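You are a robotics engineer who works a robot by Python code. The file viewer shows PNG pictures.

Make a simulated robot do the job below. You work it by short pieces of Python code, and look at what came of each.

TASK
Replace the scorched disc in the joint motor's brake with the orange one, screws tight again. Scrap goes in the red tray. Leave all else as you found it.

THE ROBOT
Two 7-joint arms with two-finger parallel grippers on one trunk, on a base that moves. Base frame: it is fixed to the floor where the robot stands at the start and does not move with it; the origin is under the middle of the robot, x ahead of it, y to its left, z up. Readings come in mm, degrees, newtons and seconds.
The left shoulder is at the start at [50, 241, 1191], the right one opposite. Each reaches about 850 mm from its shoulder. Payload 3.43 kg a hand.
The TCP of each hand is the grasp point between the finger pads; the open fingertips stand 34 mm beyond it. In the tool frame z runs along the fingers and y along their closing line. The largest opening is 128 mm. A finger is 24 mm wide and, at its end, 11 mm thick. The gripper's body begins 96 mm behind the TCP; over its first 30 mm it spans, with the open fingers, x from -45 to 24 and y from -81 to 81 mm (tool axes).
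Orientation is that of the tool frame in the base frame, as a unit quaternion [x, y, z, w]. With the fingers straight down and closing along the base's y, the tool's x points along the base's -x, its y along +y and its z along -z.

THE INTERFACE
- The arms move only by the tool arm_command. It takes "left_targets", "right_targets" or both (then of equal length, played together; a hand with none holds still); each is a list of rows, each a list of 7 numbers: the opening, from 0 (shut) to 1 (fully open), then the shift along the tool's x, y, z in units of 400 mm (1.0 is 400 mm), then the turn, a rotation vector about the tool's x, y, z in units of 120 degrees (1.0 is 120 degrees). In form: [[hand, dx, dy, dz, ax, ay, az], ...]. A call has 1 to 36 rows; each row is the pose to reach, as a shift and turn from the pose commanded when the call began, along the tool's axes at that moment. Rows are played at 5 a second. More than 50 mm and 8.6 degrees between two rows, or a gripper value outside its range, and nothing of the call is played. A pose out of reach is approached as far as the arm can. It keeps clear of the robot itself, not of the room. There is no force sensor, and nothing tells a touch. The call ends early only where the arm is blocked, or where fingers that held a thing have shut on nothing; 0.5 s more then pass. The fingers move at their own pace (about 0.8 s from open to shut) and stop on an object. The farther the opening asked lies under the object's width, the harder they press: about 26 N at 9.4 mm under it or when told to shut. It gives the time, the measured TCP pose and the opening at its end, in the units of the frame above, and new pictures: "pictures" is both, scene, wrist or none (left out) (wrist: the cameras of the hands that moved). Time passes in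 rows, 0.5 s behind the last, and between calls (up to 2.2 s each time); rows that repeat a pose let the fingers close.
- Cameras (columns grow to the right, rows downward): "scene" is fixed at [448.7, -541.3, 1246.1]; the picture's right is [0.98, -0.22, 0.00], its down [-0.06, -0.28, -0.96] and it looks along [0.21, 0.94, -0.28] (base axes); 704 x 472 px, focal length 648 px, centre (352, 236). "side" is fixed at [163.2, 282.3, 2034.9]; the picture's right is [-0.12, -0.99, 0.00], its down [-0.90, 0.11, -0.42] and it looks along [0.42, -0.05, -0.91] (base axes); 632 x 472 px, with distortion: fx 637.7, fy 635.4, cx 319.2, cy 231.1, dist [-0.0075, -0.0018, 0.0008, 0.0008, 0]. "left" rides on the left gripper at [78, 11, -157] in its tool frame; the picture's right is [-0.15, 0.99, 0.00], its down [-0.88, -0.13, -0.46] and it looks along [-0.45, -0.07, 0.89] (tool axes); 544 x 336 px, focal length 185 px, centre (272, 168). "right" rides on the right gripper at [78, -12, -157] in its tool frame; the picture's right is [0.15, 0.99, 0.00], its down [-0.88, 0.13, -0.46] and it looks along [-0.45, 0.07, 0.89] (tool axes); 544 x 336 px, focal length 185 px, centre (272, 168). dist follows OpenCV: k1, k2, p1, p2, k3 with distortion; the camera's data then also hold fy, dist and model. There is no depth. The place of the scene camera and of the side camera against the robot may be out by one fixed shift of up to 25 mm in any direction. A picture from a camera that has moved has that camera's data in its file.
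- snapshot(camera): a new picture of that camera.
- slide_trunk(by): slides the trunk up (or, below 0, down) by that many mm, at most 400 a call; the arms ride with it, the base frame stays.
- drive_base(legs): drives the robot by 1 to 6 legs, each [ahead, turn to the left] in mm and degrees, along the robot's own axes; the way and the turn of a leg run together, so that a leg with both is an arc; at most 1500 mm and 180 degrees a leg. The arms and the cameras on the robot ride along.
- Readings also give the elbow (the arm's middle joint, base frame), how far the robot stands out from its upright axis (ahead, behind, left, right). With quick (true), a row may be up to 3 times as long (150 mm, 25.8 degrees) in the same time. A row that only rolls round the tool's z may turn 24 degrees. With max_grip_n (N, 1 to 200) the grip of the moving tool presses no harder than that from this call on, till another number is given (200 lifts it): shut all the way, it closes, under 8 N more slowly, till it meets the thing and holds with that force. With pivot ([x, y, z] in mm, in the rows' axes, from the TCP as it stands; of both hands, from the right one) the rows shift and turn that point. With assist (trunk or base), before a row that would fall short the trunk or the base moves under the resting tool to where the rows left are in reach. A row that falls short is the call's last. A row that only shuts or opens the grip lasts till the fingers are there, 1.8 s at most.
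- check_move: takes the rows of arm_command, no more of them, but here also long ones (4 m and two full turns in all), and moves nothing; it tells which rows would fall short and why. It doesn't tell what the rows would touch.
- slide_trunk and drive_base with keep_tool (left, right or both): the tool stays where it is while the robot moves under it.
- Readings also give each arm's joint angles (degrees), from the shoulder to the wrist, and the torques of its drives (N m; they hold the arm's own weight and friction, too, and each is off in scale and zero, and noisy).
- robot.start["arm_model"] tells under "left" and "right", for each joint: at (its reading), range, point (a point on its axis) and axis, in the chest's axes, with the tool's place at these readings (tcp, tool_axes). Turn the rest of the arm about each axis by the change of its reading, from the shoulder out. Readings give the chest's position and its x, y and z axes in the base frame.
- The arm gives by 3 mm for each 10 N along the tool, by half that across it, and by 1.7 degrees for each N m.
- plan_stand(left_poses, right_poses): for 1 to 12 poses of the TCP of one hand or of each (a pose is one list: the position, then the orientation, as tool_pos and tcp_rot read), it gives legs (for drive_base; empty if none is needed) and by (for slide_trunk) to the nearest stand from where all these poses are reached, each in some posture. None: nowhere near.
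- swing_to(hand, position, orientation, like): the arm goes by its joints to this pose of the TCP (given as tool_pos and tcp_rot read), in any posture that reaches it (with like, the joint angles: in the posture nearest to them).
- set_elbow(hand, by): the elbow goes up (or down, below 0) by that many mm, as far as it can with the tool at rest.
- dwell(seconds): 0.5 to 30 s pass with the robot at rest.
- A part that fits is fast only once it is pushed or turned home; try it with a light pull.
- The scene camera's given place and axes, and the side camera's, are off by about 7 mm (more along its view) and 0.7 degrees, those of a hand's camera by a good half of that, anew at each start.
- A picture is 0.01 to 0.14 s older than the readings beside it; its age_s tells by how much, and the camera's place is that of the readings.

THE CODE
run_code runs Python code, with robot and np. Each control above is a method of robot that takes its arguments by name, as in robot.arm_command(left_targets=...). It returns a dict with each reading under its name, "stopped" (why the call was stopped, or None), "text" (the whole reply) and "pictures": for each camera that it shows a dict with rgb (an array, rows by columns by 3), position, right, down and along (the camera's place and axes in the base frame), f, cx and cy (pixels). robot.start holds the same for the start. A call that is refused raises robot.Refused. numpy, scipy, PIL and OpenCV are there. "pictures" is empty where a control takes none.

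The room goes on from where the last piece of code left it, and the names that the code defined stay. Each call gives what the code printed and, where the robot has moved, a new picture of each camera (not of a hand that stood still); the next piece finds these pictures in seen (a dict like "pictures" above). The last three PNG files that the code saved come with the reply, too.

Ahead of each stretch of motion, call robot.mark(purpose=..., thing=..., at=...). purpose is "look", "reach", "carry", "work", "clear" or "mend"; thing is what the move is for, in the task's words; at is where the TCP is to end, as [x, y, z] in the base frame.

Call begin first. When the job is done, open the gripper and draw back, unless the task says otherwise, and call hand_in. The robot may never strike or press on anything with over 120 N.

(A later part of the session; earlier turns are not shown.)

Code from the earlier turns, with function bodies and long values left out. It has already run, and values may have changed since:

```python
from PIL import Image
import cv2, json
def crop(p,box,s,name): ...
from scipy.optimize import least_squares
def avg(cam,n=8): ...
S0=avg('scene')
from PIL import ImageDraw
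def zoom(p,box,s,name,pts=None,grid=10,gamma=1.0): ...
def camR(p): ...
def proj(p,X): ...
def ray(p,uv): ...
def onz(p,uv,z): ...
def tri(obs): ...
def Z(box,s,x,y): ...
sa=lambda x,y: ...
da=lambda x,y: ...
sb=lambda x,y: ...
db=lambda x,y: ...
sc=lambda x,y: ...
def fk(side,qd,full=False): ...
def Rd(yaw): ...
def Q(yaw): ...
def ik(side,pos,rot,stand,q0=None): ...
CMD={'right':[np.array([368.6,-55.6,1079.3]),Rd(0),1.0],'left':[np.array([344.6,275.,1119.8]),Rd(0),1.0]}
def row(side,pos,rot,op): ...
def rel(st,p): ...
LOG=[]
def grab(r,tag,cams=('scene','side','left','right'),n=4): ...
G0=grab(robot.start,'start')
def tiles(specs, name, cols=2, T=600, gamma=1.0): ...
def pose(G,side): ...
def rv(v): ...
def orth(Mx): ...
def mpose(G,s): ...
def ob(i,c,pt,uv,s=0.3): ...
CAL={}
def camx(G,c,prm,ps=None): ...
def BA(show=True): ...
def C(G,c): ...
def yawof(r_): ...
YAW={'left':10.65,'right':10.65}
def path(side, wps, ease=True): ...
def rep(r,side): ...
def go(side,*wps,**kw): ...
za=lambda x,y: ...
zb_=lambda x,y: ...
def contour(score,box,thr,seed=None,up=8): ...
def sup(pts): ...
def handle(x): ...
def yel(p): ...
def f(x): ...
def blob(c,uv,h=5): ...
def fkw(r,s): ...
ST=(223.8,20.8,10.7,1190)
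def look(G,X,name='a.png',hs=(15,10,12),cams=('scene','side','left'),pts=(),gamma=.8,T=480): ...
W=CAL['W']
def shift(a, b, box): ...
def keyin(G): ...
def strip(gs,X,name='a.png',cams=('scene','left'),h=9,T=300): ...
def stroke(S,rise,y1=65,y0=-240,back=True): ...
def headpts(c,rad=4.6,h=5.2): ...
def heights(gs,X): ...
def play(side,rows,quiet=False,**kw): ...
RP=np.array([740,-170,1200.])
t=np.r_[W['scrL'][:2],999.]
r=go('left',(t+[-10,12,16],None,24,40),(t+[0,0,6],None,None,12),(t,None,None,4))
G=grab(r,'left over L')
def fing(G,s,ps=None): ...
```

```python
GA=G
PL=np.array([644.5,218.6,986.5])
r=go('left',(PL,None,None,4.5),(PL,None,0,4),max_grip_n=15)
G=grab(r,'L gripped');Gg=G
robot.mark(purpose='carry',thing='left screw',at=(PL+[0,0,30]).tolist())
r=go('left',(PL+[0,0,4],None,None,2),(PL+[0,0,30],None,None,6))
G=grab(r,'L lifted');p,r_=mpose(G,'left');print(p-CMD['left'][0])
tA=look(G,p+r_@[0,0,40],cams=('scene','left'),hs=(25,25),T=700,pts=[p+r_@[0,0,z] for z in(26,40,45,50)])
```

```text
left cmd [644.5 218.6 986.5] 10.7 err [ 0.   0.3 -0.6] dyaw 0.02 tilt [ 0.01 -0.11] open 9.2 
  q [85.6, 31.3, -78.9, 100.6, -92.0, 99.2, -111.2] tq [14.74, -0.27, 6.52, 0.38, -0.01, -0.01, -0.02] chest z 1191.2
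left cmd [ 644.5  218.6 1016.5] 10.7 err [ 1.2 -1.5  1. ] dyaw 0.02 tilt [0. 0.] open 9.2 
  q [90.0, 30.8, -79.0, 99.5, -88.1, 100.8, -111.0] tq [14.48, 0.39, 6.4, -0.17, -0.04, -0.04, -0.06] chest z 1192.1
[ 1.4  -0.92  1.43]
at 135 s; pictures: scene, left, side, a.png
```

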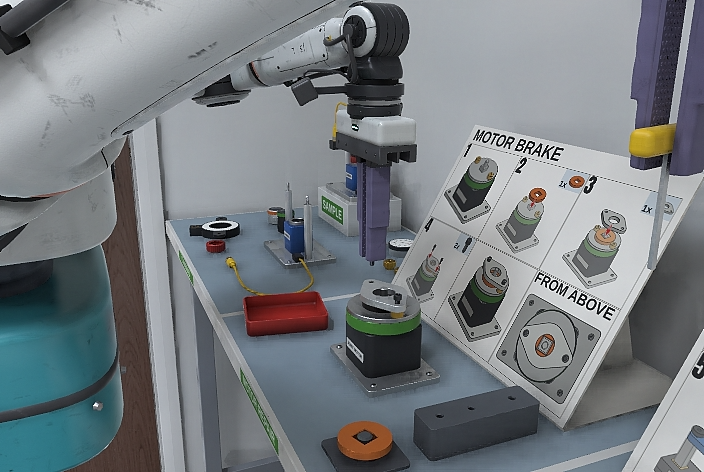

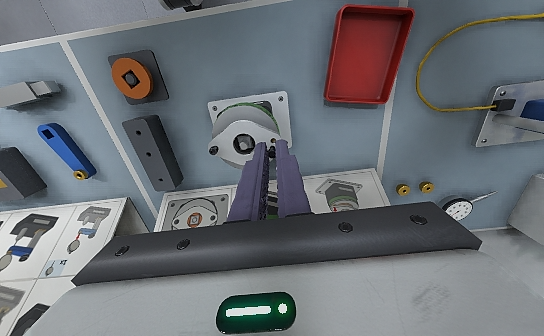

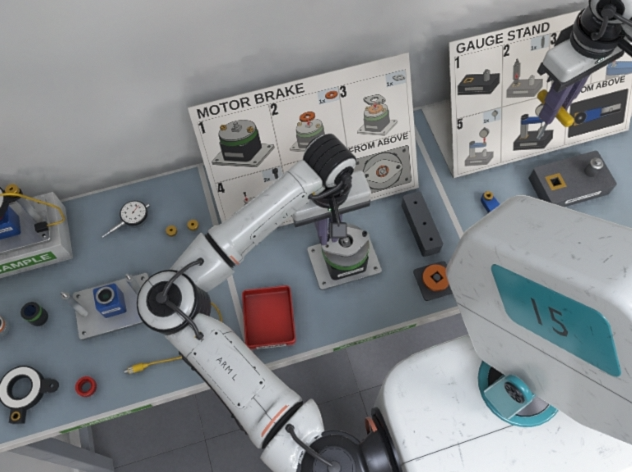

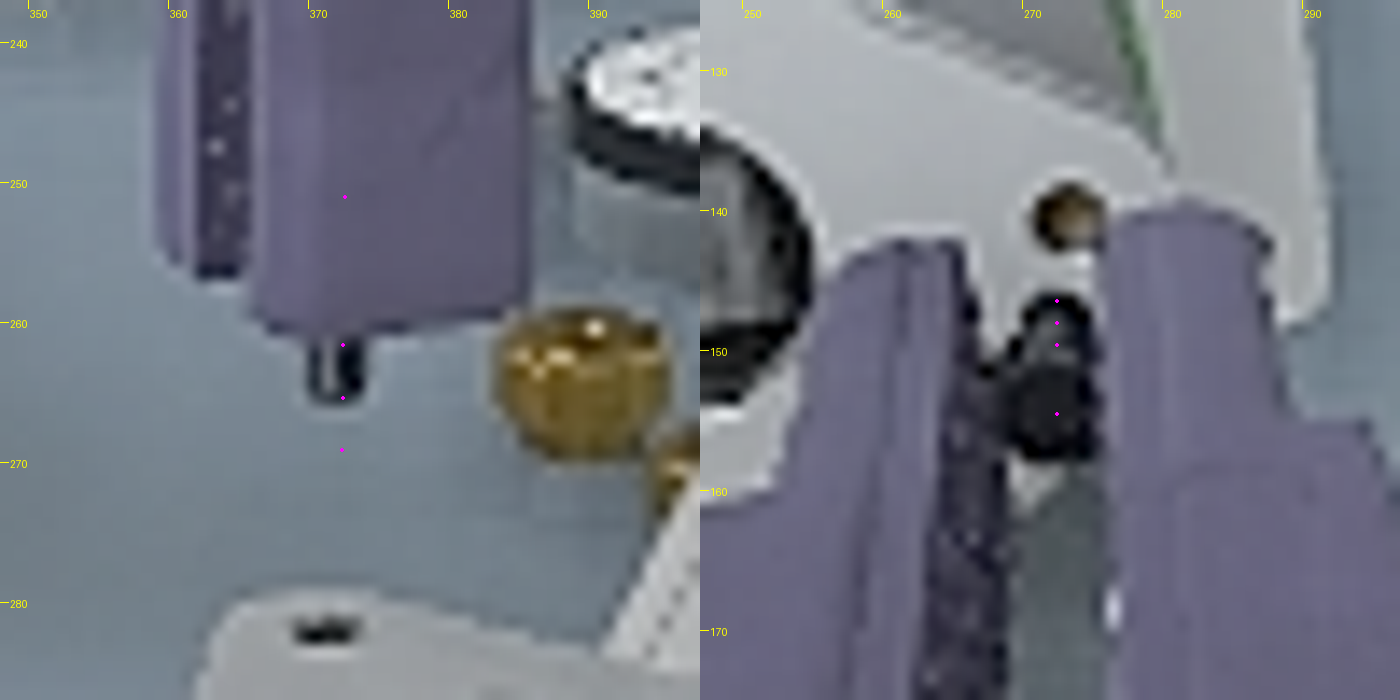

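```python
GLup=G
t=np.r_[W['h2'][:2],934.]
robot.mark(purpose='carry',thing='left screw to the holder',at=[698.3,12.9,922])
r=go('left',([668,120,1016],None,None,36),([692,38,985],None,None,36),(t+[0,0,16],None,None,22),(t+[0,0,4],None,None,12),(t,None,None,4))
G=grab(r,'L over h2');p,r_=mpose(G,'left');print(p-CMD['left'][0])
tA=look(G,p+r_@[0,0,42],cams=('scene','left','side'),hs=(15,15,12),pts=[p+r_@[0,0,z] for z in(26,44.5)]+[W['h2']],gamma=.6)
```

```text
left cmd [698.3   12.87 934.  ] 10.7 err [-0.5  -1.17  0.9 ] dyaw 0.02 tilt [ 0.01 -0.11] open 9.2 
  q [85.0, -6.9, -87.1, 65.4, -95.9, 91.1, -107.8] tq [15.68, -0.25, 5.9, 0.91, -0.03, -0.07, 0.03] chest z 1192.0
[ 0.04 -1.03  0.55]
at 137 s; pictures: scene, left, side, a.png
```

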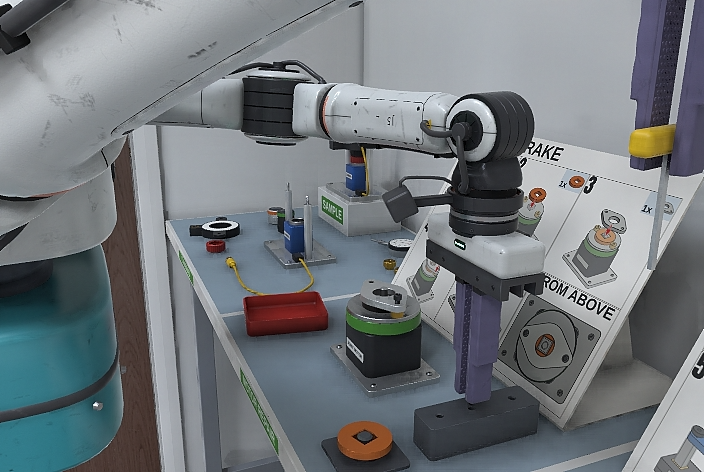

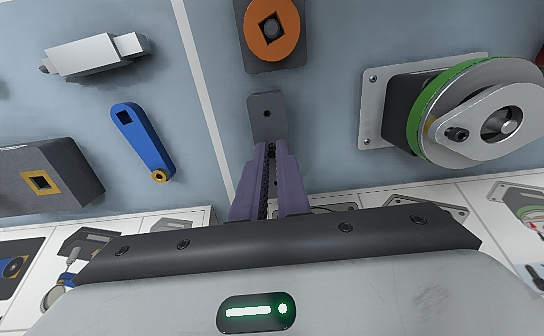

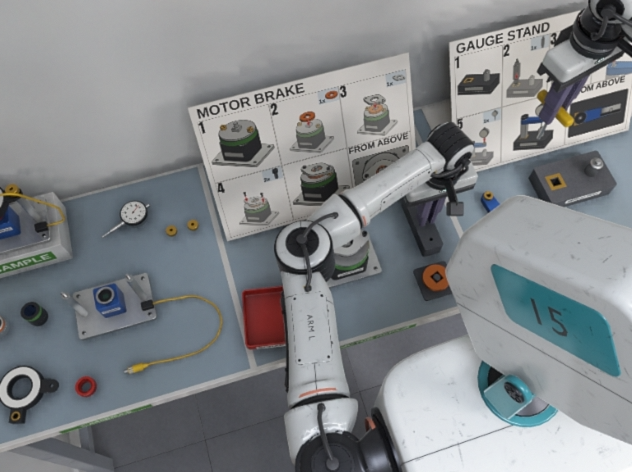

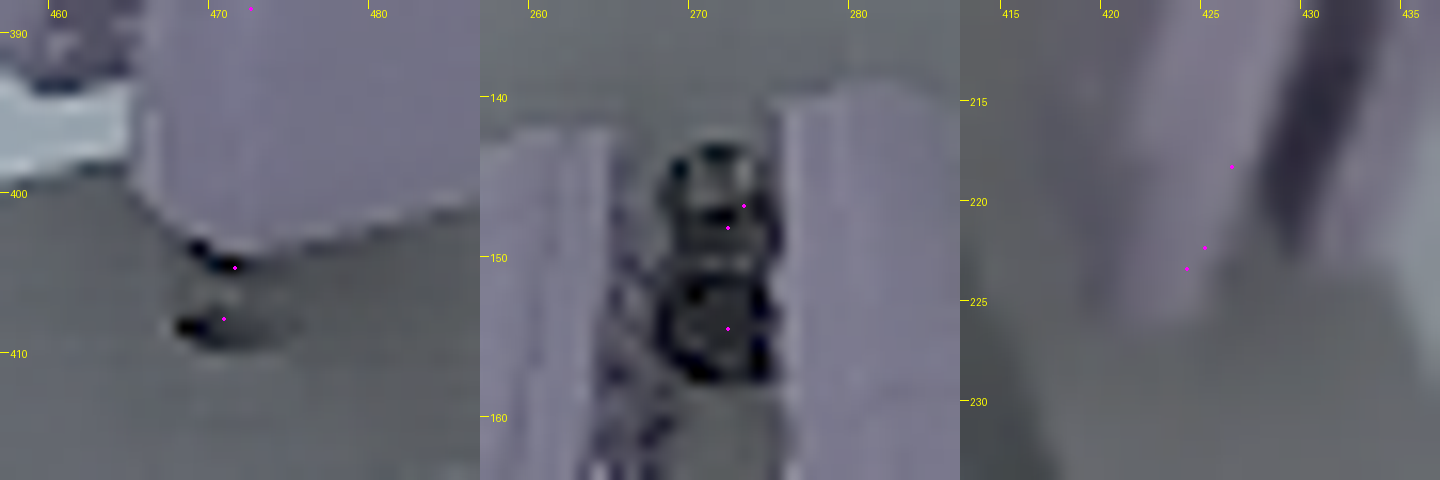

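```python
idx=lambda g:[i for i,x in enumerate(LOG) if x is g][0]
sp=[]
for g,ns in((G,('h1','bFR','bBR','disc')),(GA,('h1','h2','bFL','bFR'))):
    c=C(g,'left')
    for n in ns:
        u=proj(c,W[n]);sp.append((c,u,8 if n!='disc' else 20,[u]))
        if n[0]=='h':print(n,blob(c,u)-u)
tB=tiles(sp,'b.png',cols=4,T=320,gamma=.8)
```

```text
h1 [-1.88 -1.06]
h1 [-0.14  0.34]
h2 [-0.01  0.14]
at 137 s; pictures: b.png
```

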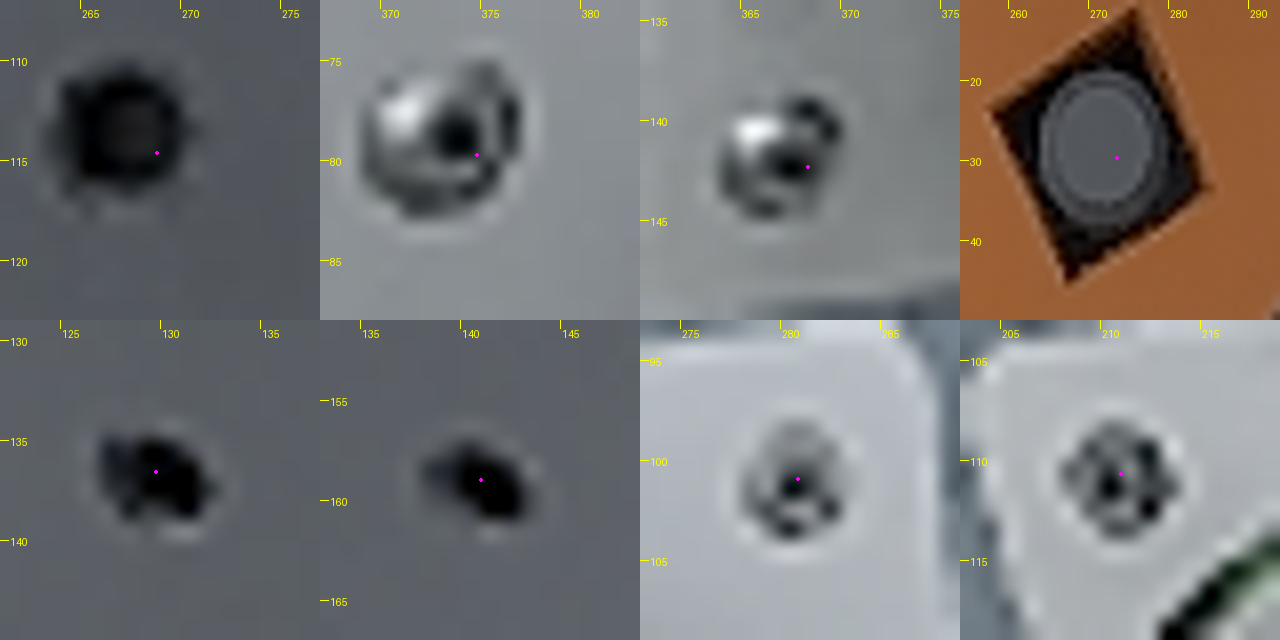

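```python
def loc(G,s,obs,sig=.3):
    p0,r0=mpose(G,s)
    def f(x):
        c=camx(G,s,CAL,(p0+x[:3],rv(x[3:])@r0))
        return np.concatenate([(proj(c,W[n] if isinstance(n,str) else n)-uv)/sig for n,uv in obs]+[x[:3]/1.0,x[3:]/.1])
    o=least_squares(f,np.zeros(6));G.setdefault('loc',{})[s]=(p0+o.x[:3],rv(o.x[3:])@r0)
    print('loc corr',o.x,'res',np.abs(o.fun[:-6]*sig).max().round(2),'true-cmd',p0+o.x[:3]-G['cmd'][s][0]);return G['loc'][s]
def C(G,c): return camx(G,c,CAL,G.get('loc',{}).get(c))
o1=[('h1',tB(124,133)),('bFR',tB(442,141)),('bBR',tB(780,159)),('disc',tB(1100,148))]
p,r_=loc(G,'left',o1);print(p+r_@[0,0,44.5]-W['h2'])
for n,uv in o1: ob(idx(G),'left',n,uv)
for n,uv in [('h1',tB(155,477)),('h2',tB(477,481)),('bFL',tB(792,481)),('bFR',tB(1118,479))]: ob(idx(GA),'left',n,uv)
tA=look(G,p+r_@[0,0,42],cams=('scene','left'),hs=(12,12),pts=[p+r_@[0,0,z] for z in(26,44.5)]+[W['h2']]+fing(G,'left',(p,r_)),gamma=.6,T=600)
```

```text
loc corr [0.77 1.92 0.08 0.03 0.01 0.02] res 0.23 true-cmd [0.81 0.89 0.63]
[0.8  0.8  4.52]
at 137 s; pictures: a.png
```

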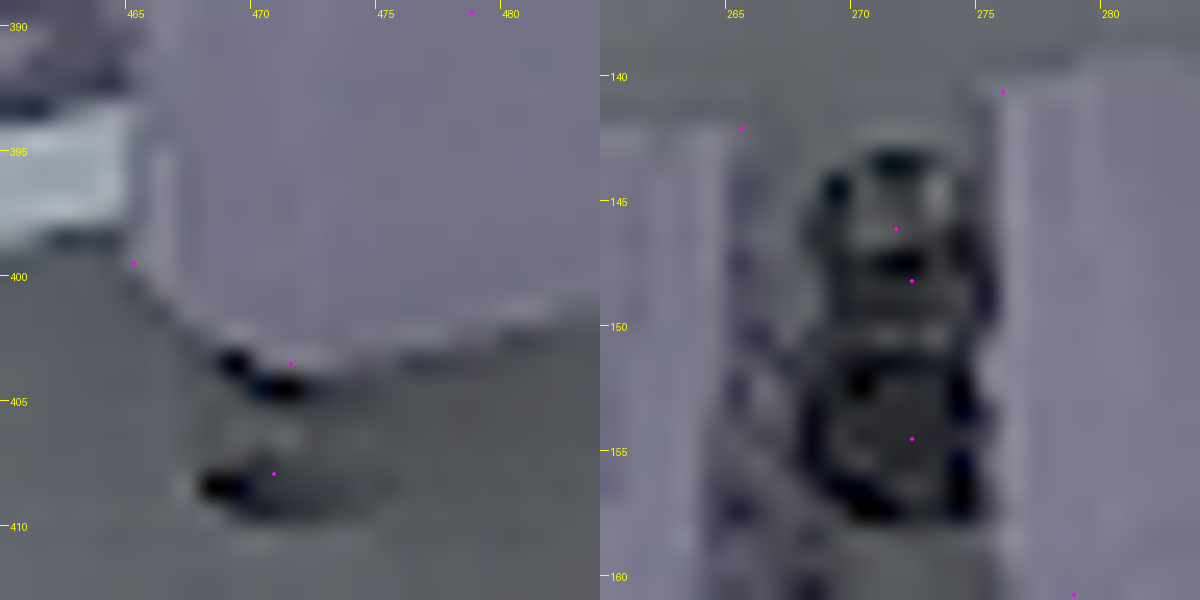

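```python
H2=np.array([698.0,12.4,921.0])
r=go('left',(H2+[0,0,10],None,None,3),(H2,None,None,2.5))
G=grab(r,'L in h2')
def autoloc(G,s,names):
    c=C(G,s);return loc(G,s,[(n,blob(c,proj(c,W[n]),6)) for n in names])
p,r_=autoloc(G,'left',['h1','bFR','bBR'])
tA=look(G,p+r_@[0,0,32],cams=('scene','left'),hs=(20,12),pts=[p+r_@[0,0,z] for z in(26,44.5)]+[W['h2']]+fing(G,'left',(p,r_)),gamma=.6,T=600)
```

```text
left cmd [698.   12.4 921. ] 10.7 err [ 0.3 -0.3 -0.5] dyaw 0.02 tilt [0. 0.] open 9.2 
  q [83.8, -7.1, -88.0, 65.1, -96.7, 89.8, -107.9] tq [15.93, -1.06, 5.78, 0.88, 0.02, 0.03, 0.02] chest z 1192.0
loc corr [ 0.48  0.87 -0.35 -0.02  0.    0.05] res 0.36 true-cmd [ 1.1   0.19 -1.06]
at 139 s; pictures: scene, left, side, a.png
```

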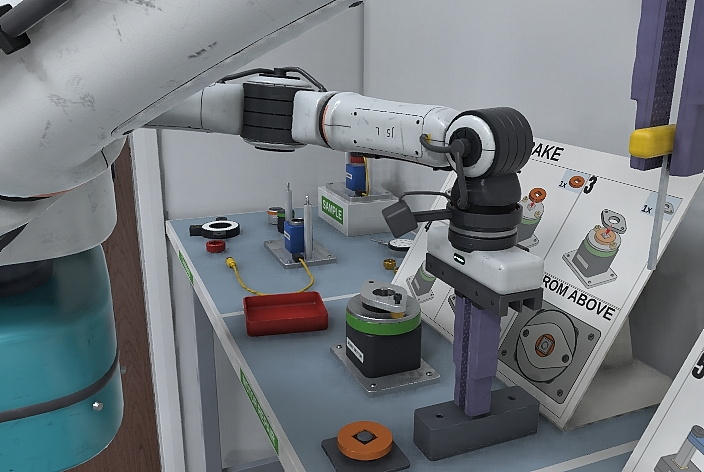

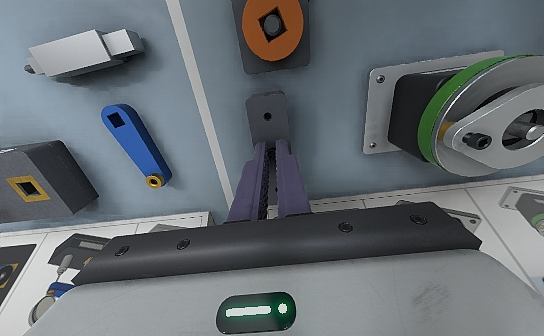

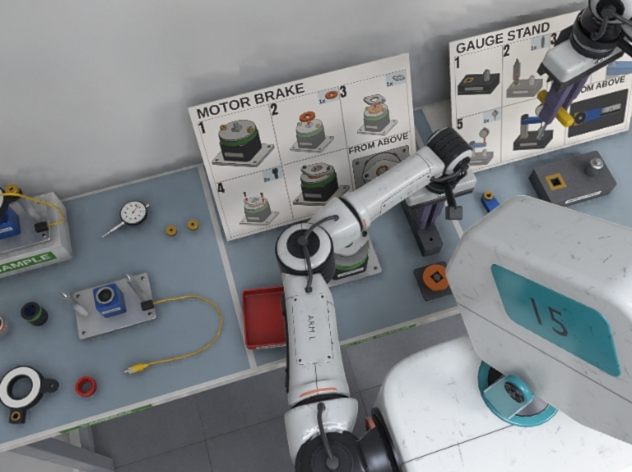

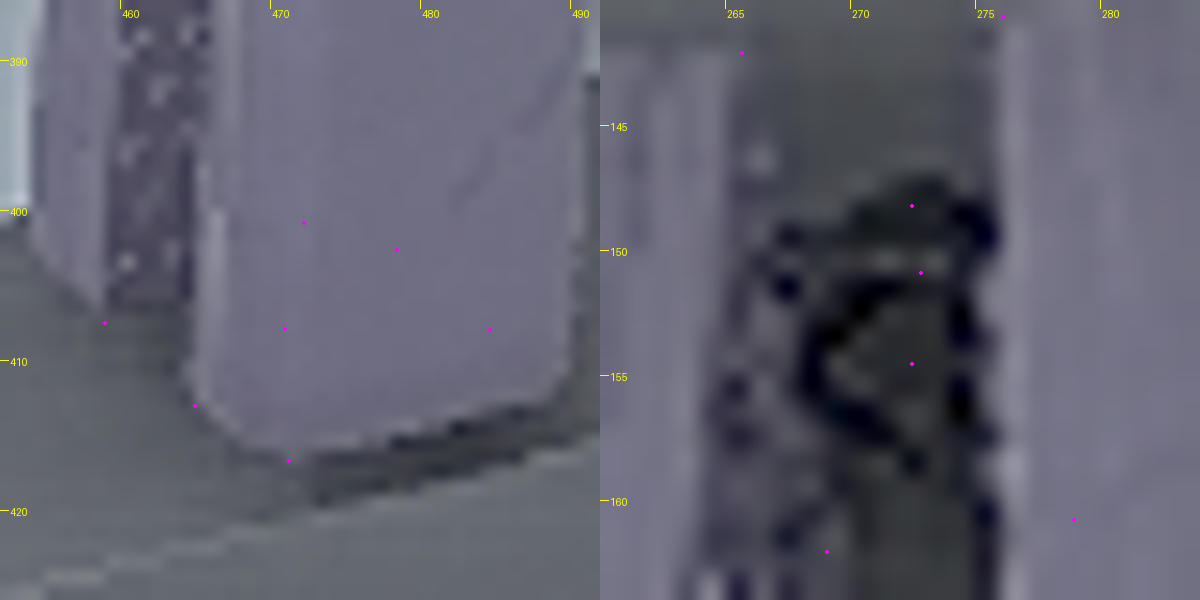

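```python
robot.mark(purpose='clear',thing='left screw',at=(H2+[0,0,25]).tolist())
r=go('left',(H2,None,24,3),(H2+[0,0,25],None,None,12.5))
t=np.r_[W['scrR'][:2],999.]
robot.mark(purpose='reach',thing='right screw',at=[657.6,145.6,986.5])
r=go('left',([690,40,995],None,None,30),([675,88,1014],None,None,30),(t+[2,-8,12],None,None,28),(t+[0,0,4],None,None,12),(t,None,None,4))
G=grab(r,'over R left');p,r_=mpose(G,'left');print(p-CMD['left'][0])
tA=look(G,W['scrR']+[0,0,8],cams=('scene','left'),hs=(25,20),T=600,pts=fing(G,'left')+[W['scrR']+[0,0,4.9]])
tB=look(G,W['h2']+[0,0,5],name='b.png',cams=('scene','left'),hs=(15,15),T=500,pts=[W['h2']+[0,0,z] for z in(0,5,10)],gamma=.6)
```

```text
left cmd [698.   12.4 946. ] 10.7 err [ 0.8 -0.1  1.4] dyaw 0.02 tilt [0. 0.] open 24.3 
  q [86.3, -7.1, -86.4, 65.4, -95.0, 92.0, -107.8] tq [16.34, -0.77, 5.99, 0.82, 0.06, 0.08, 0.03] chest z 1192.0
left cmd [657.6  145.62 999.  ] 10.7 err [ 0.3   1.58 -1.3 ] dyaw 0.02 tilt [0. 0.] open 24.3 
  q [89.3, 19.0, -81.7, 93.1, -90.1, 98.0, -106.0] tq [15.57, -0.65, 6.39, -0.12, -0.01, 0.01, 0.01] chest z 1192.0
[ 0.68  1.34 -1.13]
at 142 s; pictures: scene, left, side, a.png, b.png
```

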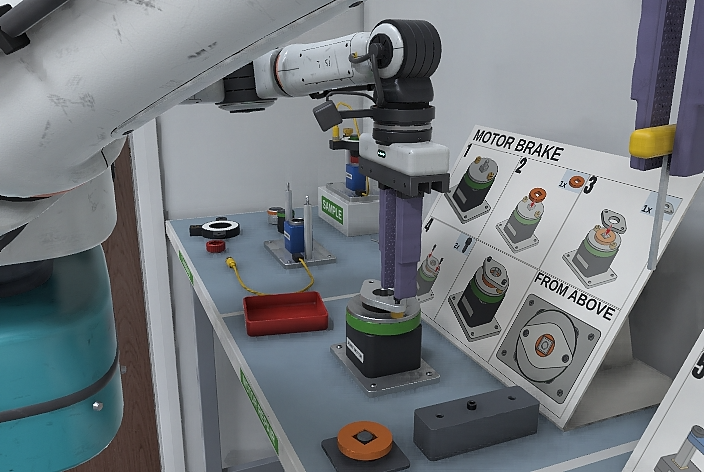

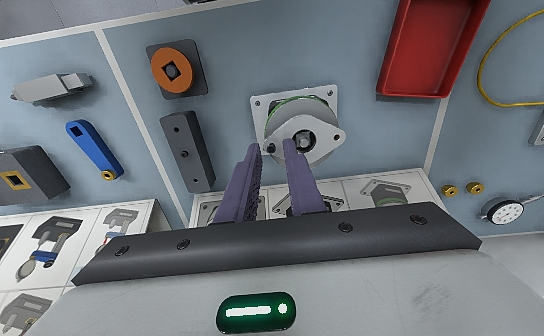

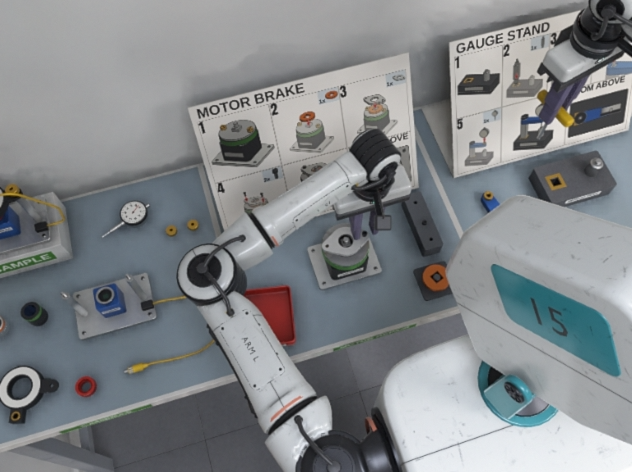

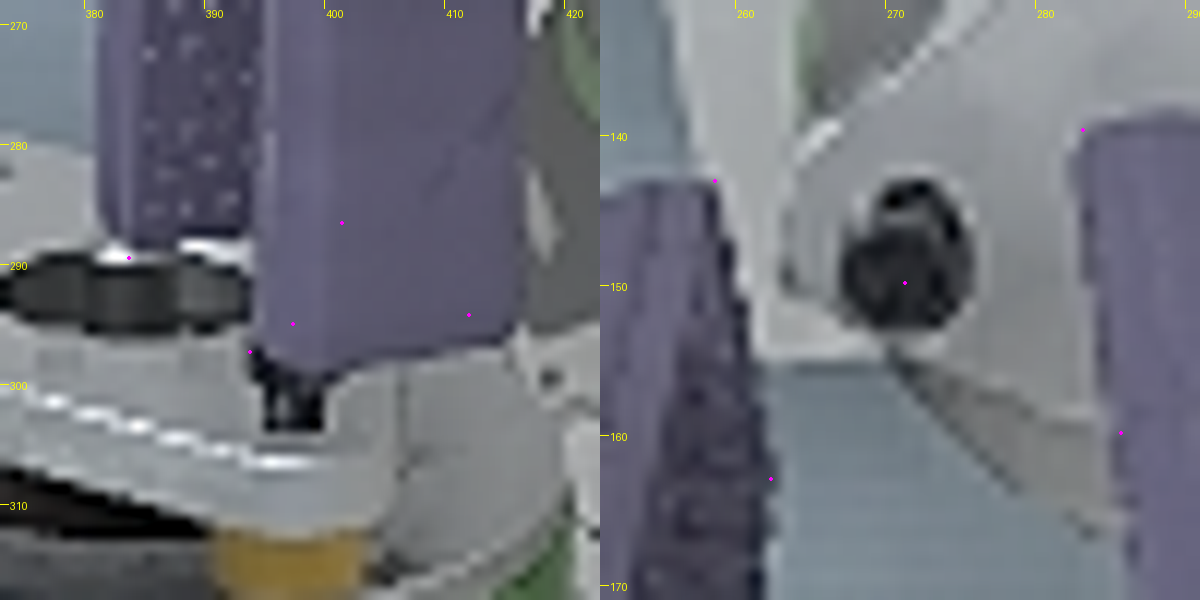

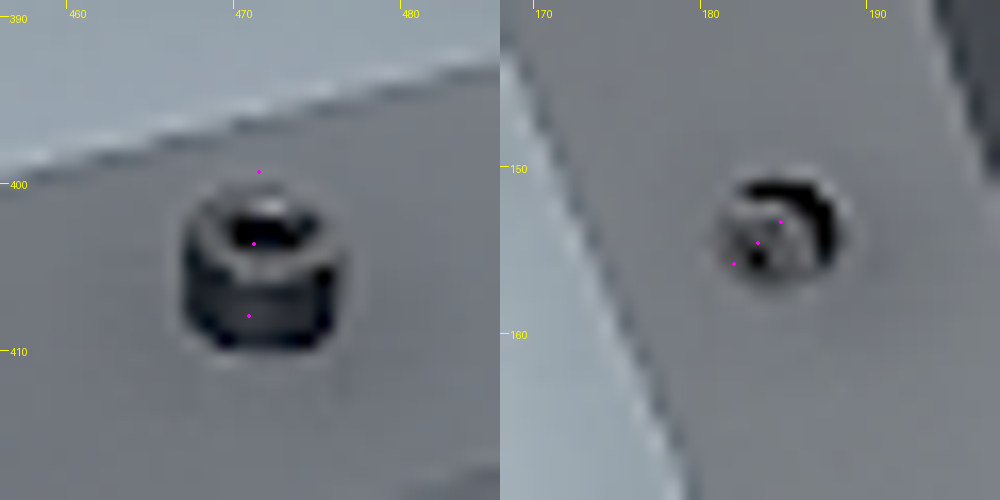

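```python
GB=G
PR=np.array([657.3,144.5,986.7])
r=go('left',(PR+[0,0,8],None,None,4.5),(PR,None,None,4.5),(PR,None,0,4))
G=grab(r,'R gripped')
assert 7<r['left_opening']<11
t=np.r_[W['h1'][:2]+[-.4,-.4],934.]
robot.mark(purpose='carry',thing='right screw to the holder',at=[t[0],t[1],921])
r=go('left',(PR+[0,0,4],None,None,2),(PR+[0,0,22],None,None,6))
assert 7<r['left_opening']<11
r=go('left',([658,125,1012],None,None,20),([660,70,1002],None,None,30),(t+[0,12,30],None,None,32),(t+[0,0,14],None,None,22),(t+[0,0,4],None,None,12),(t,None,None,4))
G=grab(r,'R over h1');p,r_=mpose(G,'left')
c=C(G,'left');sp=[]
for n in('bFR','bBR','disc'):
    u=proj(c,W[n]);sp.append((c,u,8 if n!='disc' else 20,[u]))
tB=tiles(sp,'b.png',cols=3,T=320,gamma=.8)
tA=look(G,p+r_@[0,0,42],cams=('scene','left'),hs=(12,12),pts=[p+r_@[0,0,z] for z in(26,44.5)]+[W['h1']]+fing(G,'left',(p,r_)),gamma=.6,T=600)
```

```text
left cmd [657.3 144.5 986.7] 10.7 err [ 1.5  0.8 -0.8] dyaw 0.02 tilt [-0.01  0.11] open 8.9 
  q [88.3, 18.7, -82.6, 93.0, -91.3, 97.1, -105.7] tq [15.8, -1.57, 6.63, 0.38, 0.24, -0.4, 0.02] chest z 1192.0
left cmd [ 657.3  144.5 1008.7] 10.7 err [-0.3  0.8 -1.9] dyaw 0.02 tilt [0. 0.] open 8.8 
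  q [90.3, 18.5, -81.1, 92.9, -89.3, 99.0, -105.5] tq [15.25, 0.33, 6.64, 0.23, 0.01, 0.03, 0.01] chest z 1192.0
left cmd [661.68   5.86 934.  ] 10.7 err [-0.68 -0.16  0.1 ] dyaw 0.02 tilt [0. 0.] open 8.8 
  q [84.9, -4.8, -87.9, 75.6, -95.6, 91.3, -99.7] tq [14.83, -0.48, 6.27, 0.62, -0.01, -0.04, -0.02] chest z 1192.0
at 149 s; pictures: scene, left, side, b.png, a.png
```

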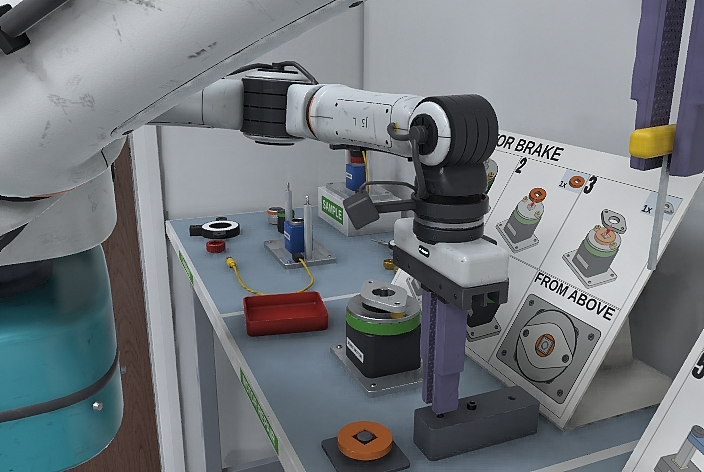

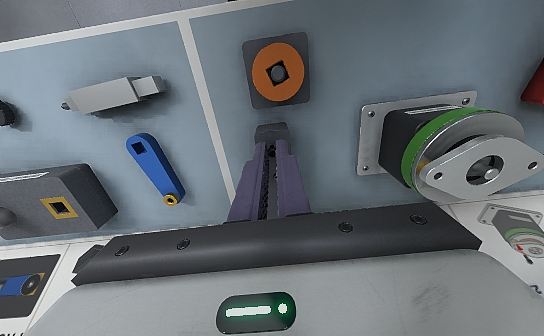

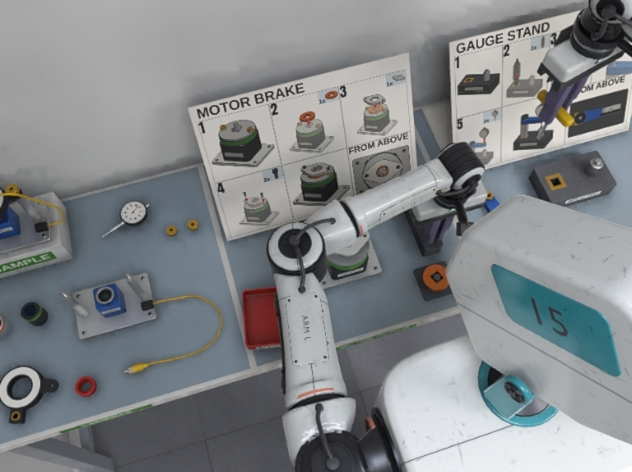

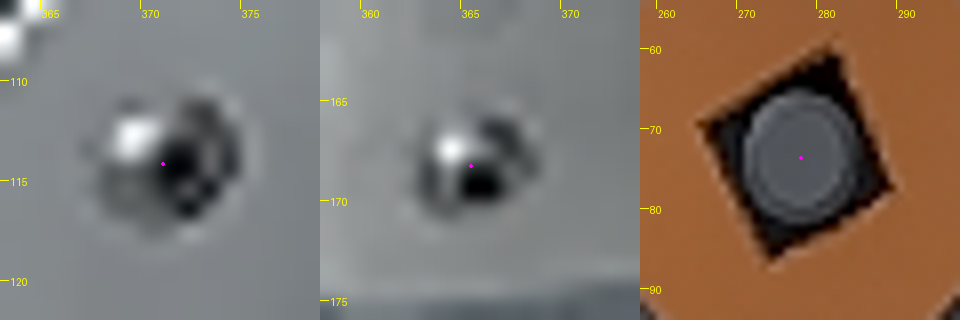

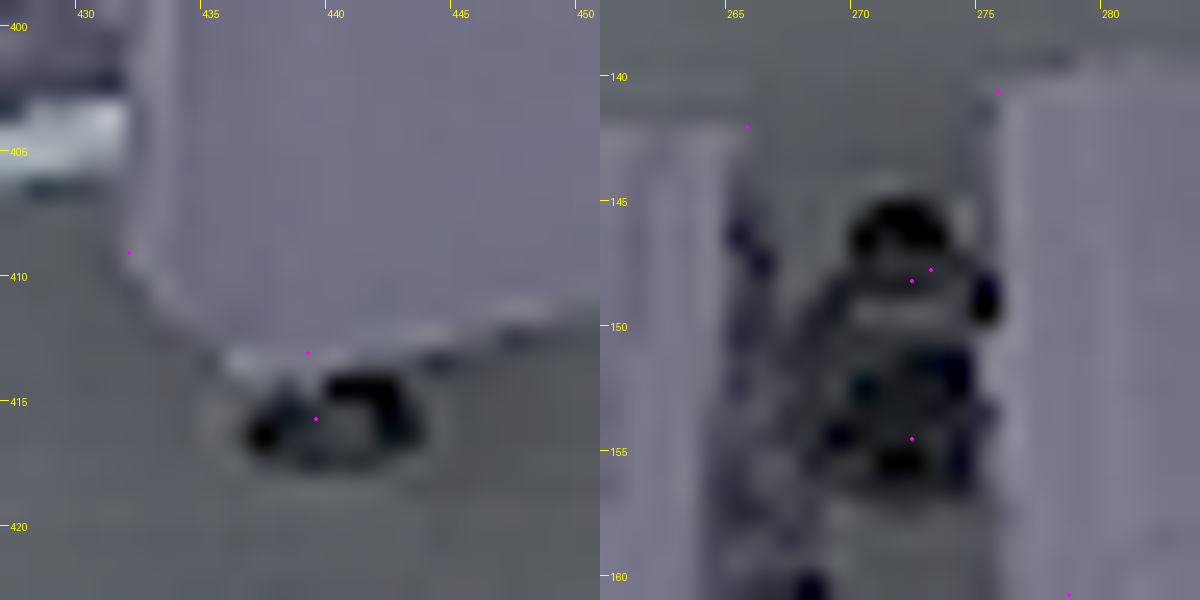

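```python
GH=G;print(p)
H1=np.array([663.3,6.7,921.3])
r=go('left',(H1+[0,0,12],None,None,1.2),(H1,None,None,2.4))
G=grab(r,'R in h1');p,r_=mpose(G,'left')
tA=look(G,p+r_@[0,0,32],cams=('scene','left'),hs=(20,12),pts=[p+r_@[0,0,z] for z in(26,44.5)]+[W['h1']]+fing(G,'left',(p,r_)),gamma=.6,T=600)
```

```text
[661.26   5.34 933.78]
left cmd [663.3   6.7 921.3] 10.7 err [ 0.9 -0.4  0. ] dyaw 0.02 tilt [0. 0.] open 8.8 
  q [83.8, -4.8, -88.8, 74.8, -96.4, 90.1, -100.4] tq [15.02, -1.13, 6.18, 0.59, -0.06, -0.02, 0.04] chest z 1192.0
at 151 s; pictures: scene, left, side, a.png
```

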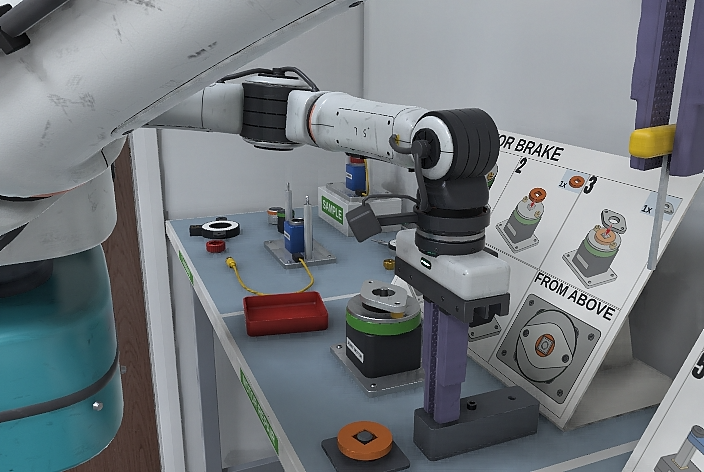

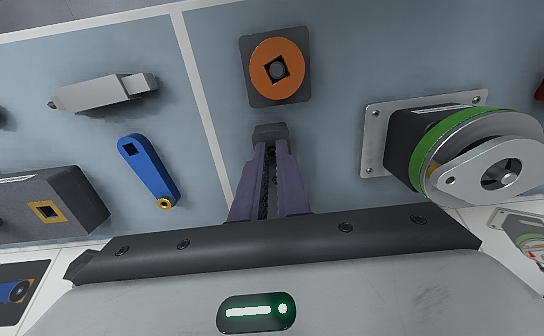

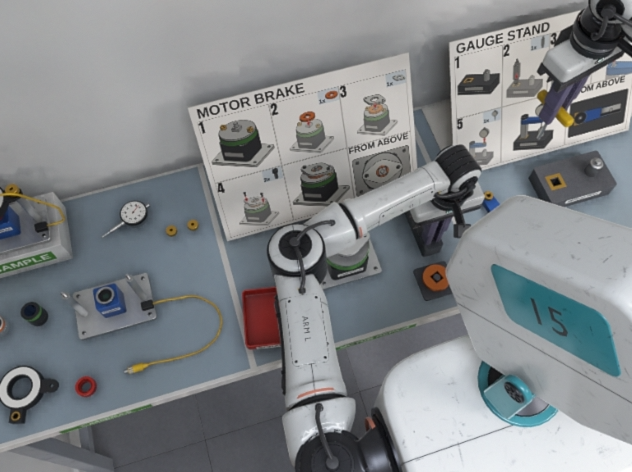

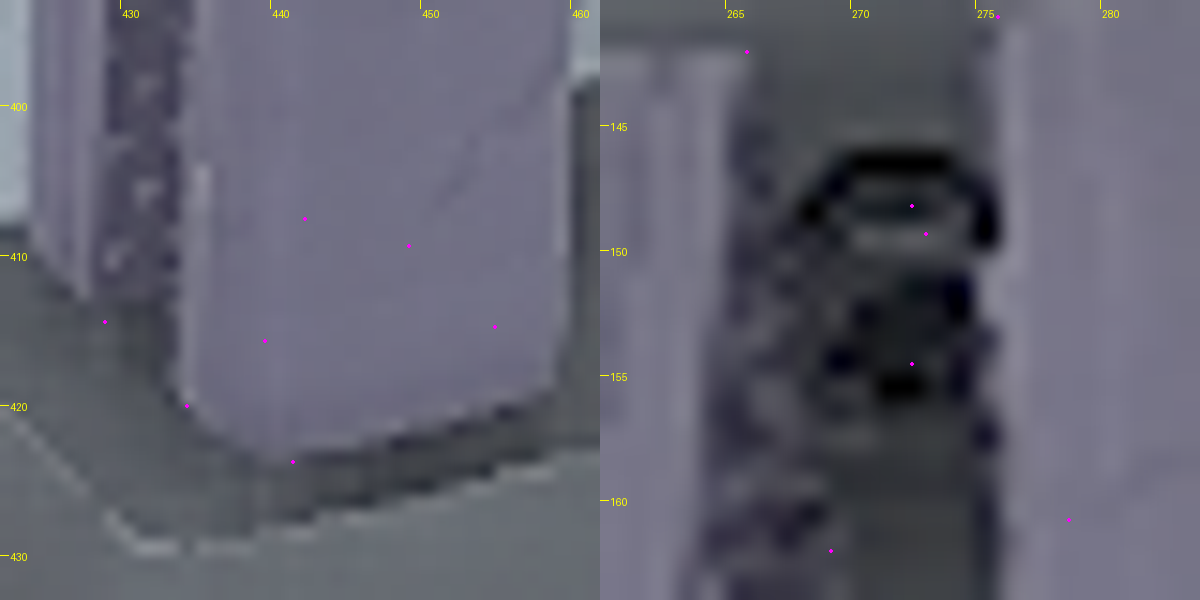

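```python
def rect(c,X,z,half,name=None,s=10,yaw=10.1,gamma=.8,circ=()):
    # top-down view of plane z; up = bench depth, right = -bench left
    n=int(2*half*s);a=(np.arange(n)+.5)/s-half;U,V=np.meshgrid(a,a)
    ex=rv([0,0,yaw])@[1,0,0];ey=rv([0,0,yaw])@[0,1,0]
    Pw=np.r_[X[:2],z]-V.reshape(-1,1)*ex-U.reshape(-1,1)*ey
    uv=(proj(c,Pw)-.5).astype(np.float32).reshape(n,n,2)
    im=cv2.remap(c['rgb'],uv[...,0],uv[...,1],cv2.INTER_CUBIC);im=(255*(im/255.)**gamma).astype(np.uint8)
    I=Image.fromarray(im);d=ImageDraw.Draw(I)
    for t in range(-int(half//5)*5,int(half)+1,5):
        for (x,y) in((t,0),(0,t)): d.ellipse([(x+half)*s-1,(y+half)*s-1,(x+half)*s+1,(y+half)*s+1],fill=(255,0,255))
    return I
def hcat(ims,name):
    Wd=Image.new('RGB',(sum(i.width for i in ims),max(i.height for i in ims)));x=0
    for i in ims: Wd.paste(i,(x,0));x+=i.width
    Wd.save(name)
MC=(W['scrL']+W['scrR'])/2;print(MC,W['plate'],np.degrees(np.arctan2(*(W['scrL']-W['scrR'])[[1,0]])))
hcat([rect(C(GH,'left'),MC,949.8,50,s=7),rect(C(GH,'left'),W['disc'],871.4,35,s=10)],'a.png')
c=C(GH,'scene');an=np.radians(np.arange(0,360,10));ring=np.c_[np.cos(an),np.sin(an),0*an]
pts=list(proj(c,ring*26+np.r_[MC[:2],934]))+list(proj(c,ring*43+np.r_[MC[:2],934]))+list(proj(c,ring[::3]*9+np.r_[W['scrR'][:2],949.8]))+list(proj(c,ring[::3]*9+np.r_[W['scrR'][:2],942]))+list(proj(c,ring[::3]*7+np.r_[W['scrR'][:2],934]))
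pts2=list(proj(c,ring*27+W['disc']))+list(proj(c,ring*27+W['disc']-[0,0,8]))
tiles([(S0,(383,300),42,pts),(S0,(365,440),35,pts2)],'b.png',T=700,gamma=.7)
print('bench',tri([(C(G0,'scene'),sb(215,1166)),(C(G0,'side'),db(446,738))]),tri([(C(G0,'scene'),sa(405,1196)),(C(G0,'side'),da(975,745))]))
```

```text
[651.14 182.05 955.57] [651.11 181.58 949.86] 100.04763561463479
bench (array([647.76, -14.08, 849.42]), [array([-0.4,  0.2]), array([-0. , -0.2])]) (array([617.49, 111.21, 850.2 ]), [array([ 0.3, -0.2]), array([0. , 0.2])])
at 151 s; pictures: a.png, b.png
```

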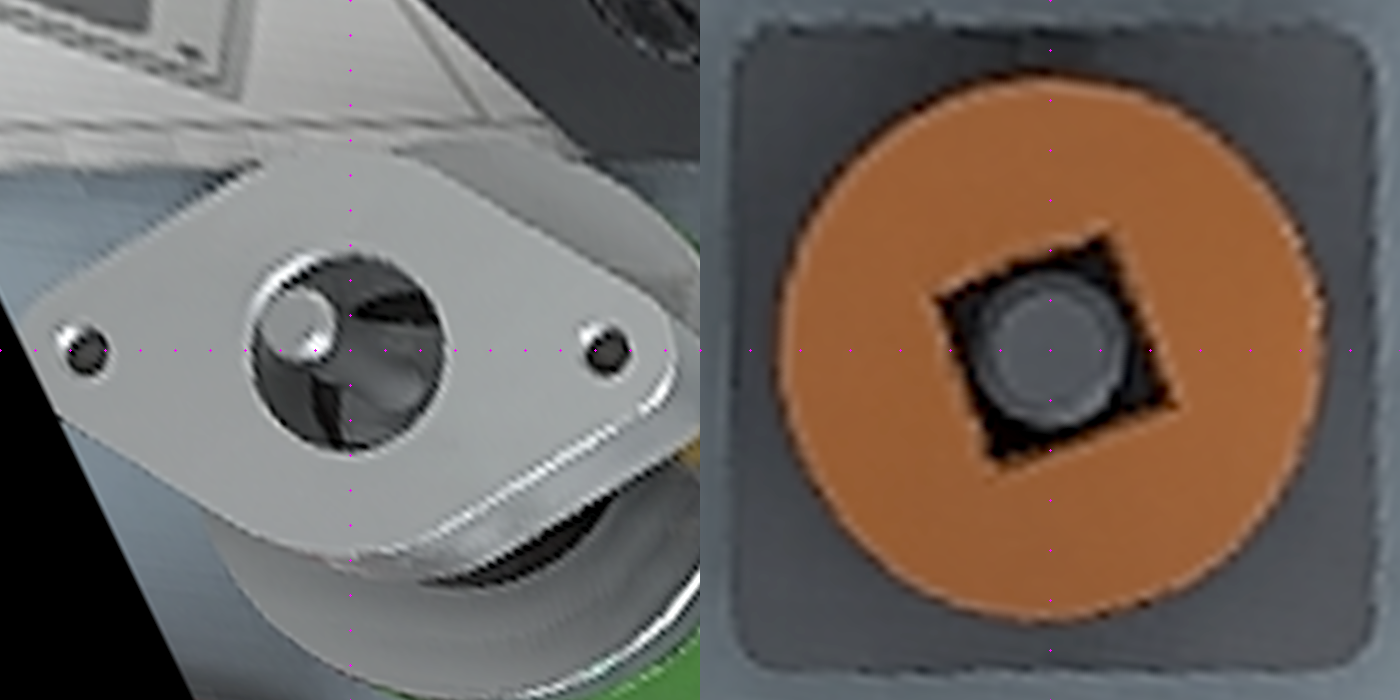

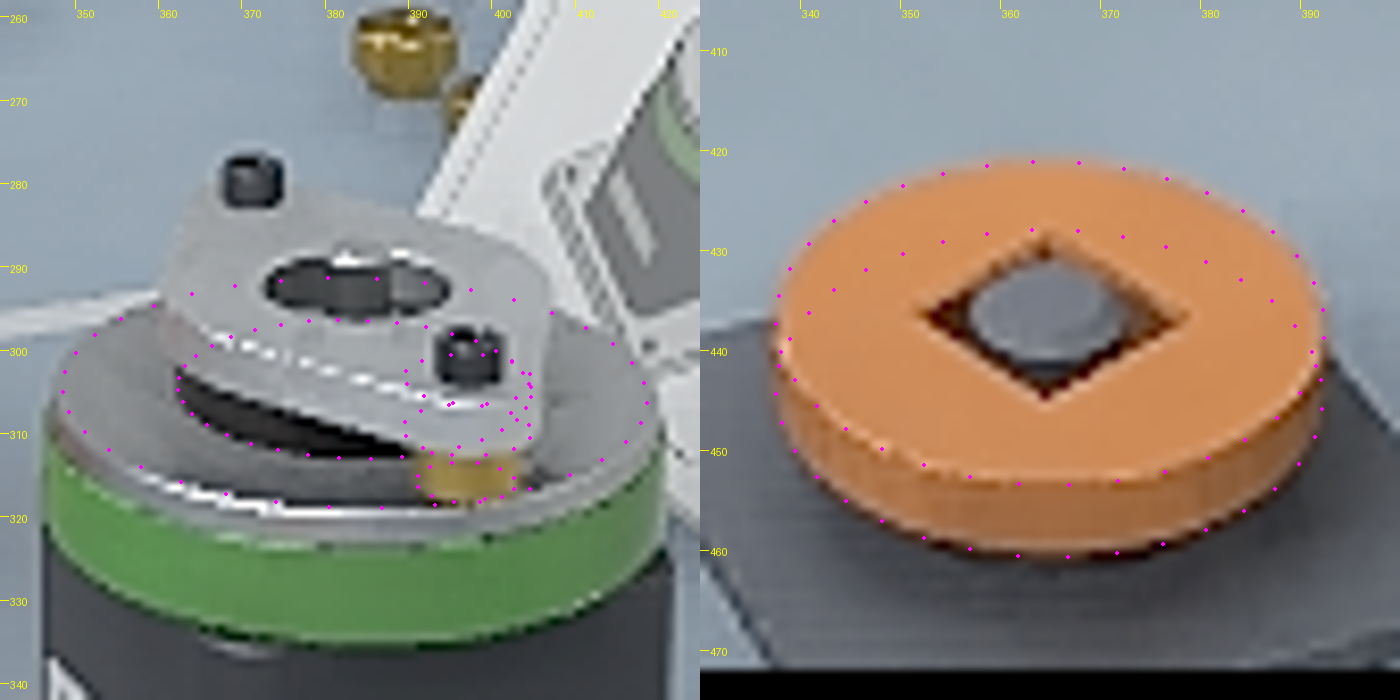

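```python
robot.mark(purpose='clear',thing='right screw',at=(H1+[0,0,25]).tolist())
r=go('left',(H1,None,24,3),(H1+[0,0,25],None,None,12.5),quiet=True)
MC=np.array([651.1,181.9,0])
robot.mark(purpose='reach',thing='brake plate',at=[651.1,181.9,976])
r=go('left',([661,35,995],35,76,30),([657,90,1014],60,None,30),(MC+[1,-14,1010],92,None,28),(MC+[0,0,997],100.1,None,20),(MC+[0,0,990],None,None,7))
G=grab(r,'over plate');p,r_=mpose(G,'left');print(p-CMD['left'][0])
W['pL']=np.r_[W['scrL'][:2],949.7];W['pR']=np.r_[W['scrR'][:2],949.7]
c=C(G,'left')
for n in('pL','pR'):print(n,onz(c,blob(c,proj(c,W[n])),949.7)-W[n])
tA=look(G,MC+[0,0,950],cams=('scene','left'),hs=(50,50),T=700,pts=fing(G,'left')+[W['pL'],W['pR'],MC+[0,0,949.7]])
tB=look(G,(W['h2']+W['h1'])/2,name='b.png',cams=('scene','left'),hs=(30,30),T=500,pts=[W[h]+[0,0,6] for h in('h1','h2')],gamma=.6)
```

```text
left cmd [651.1 181.9 990. ] 100.1 err [-1.6  0.  -0.3] dyaw -0.12 tilt [0.24 0.1 ] open 75.9 
  q [87.7, 25.3, -80.6, 98.0, -91.2, 98.6, -18.3] tq [15.63, -0.6, 6.63, -0.02, 0.04, 0.05, -0.05] chest z 1189.4
[-1.17  0.11  0.1 ]
pL [ 0.38 -1.4   0.  ]
pR [ 0.55 -1.85  0.  ]
at 155 s; pictures: scene, left, side, a.png, b.png
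```

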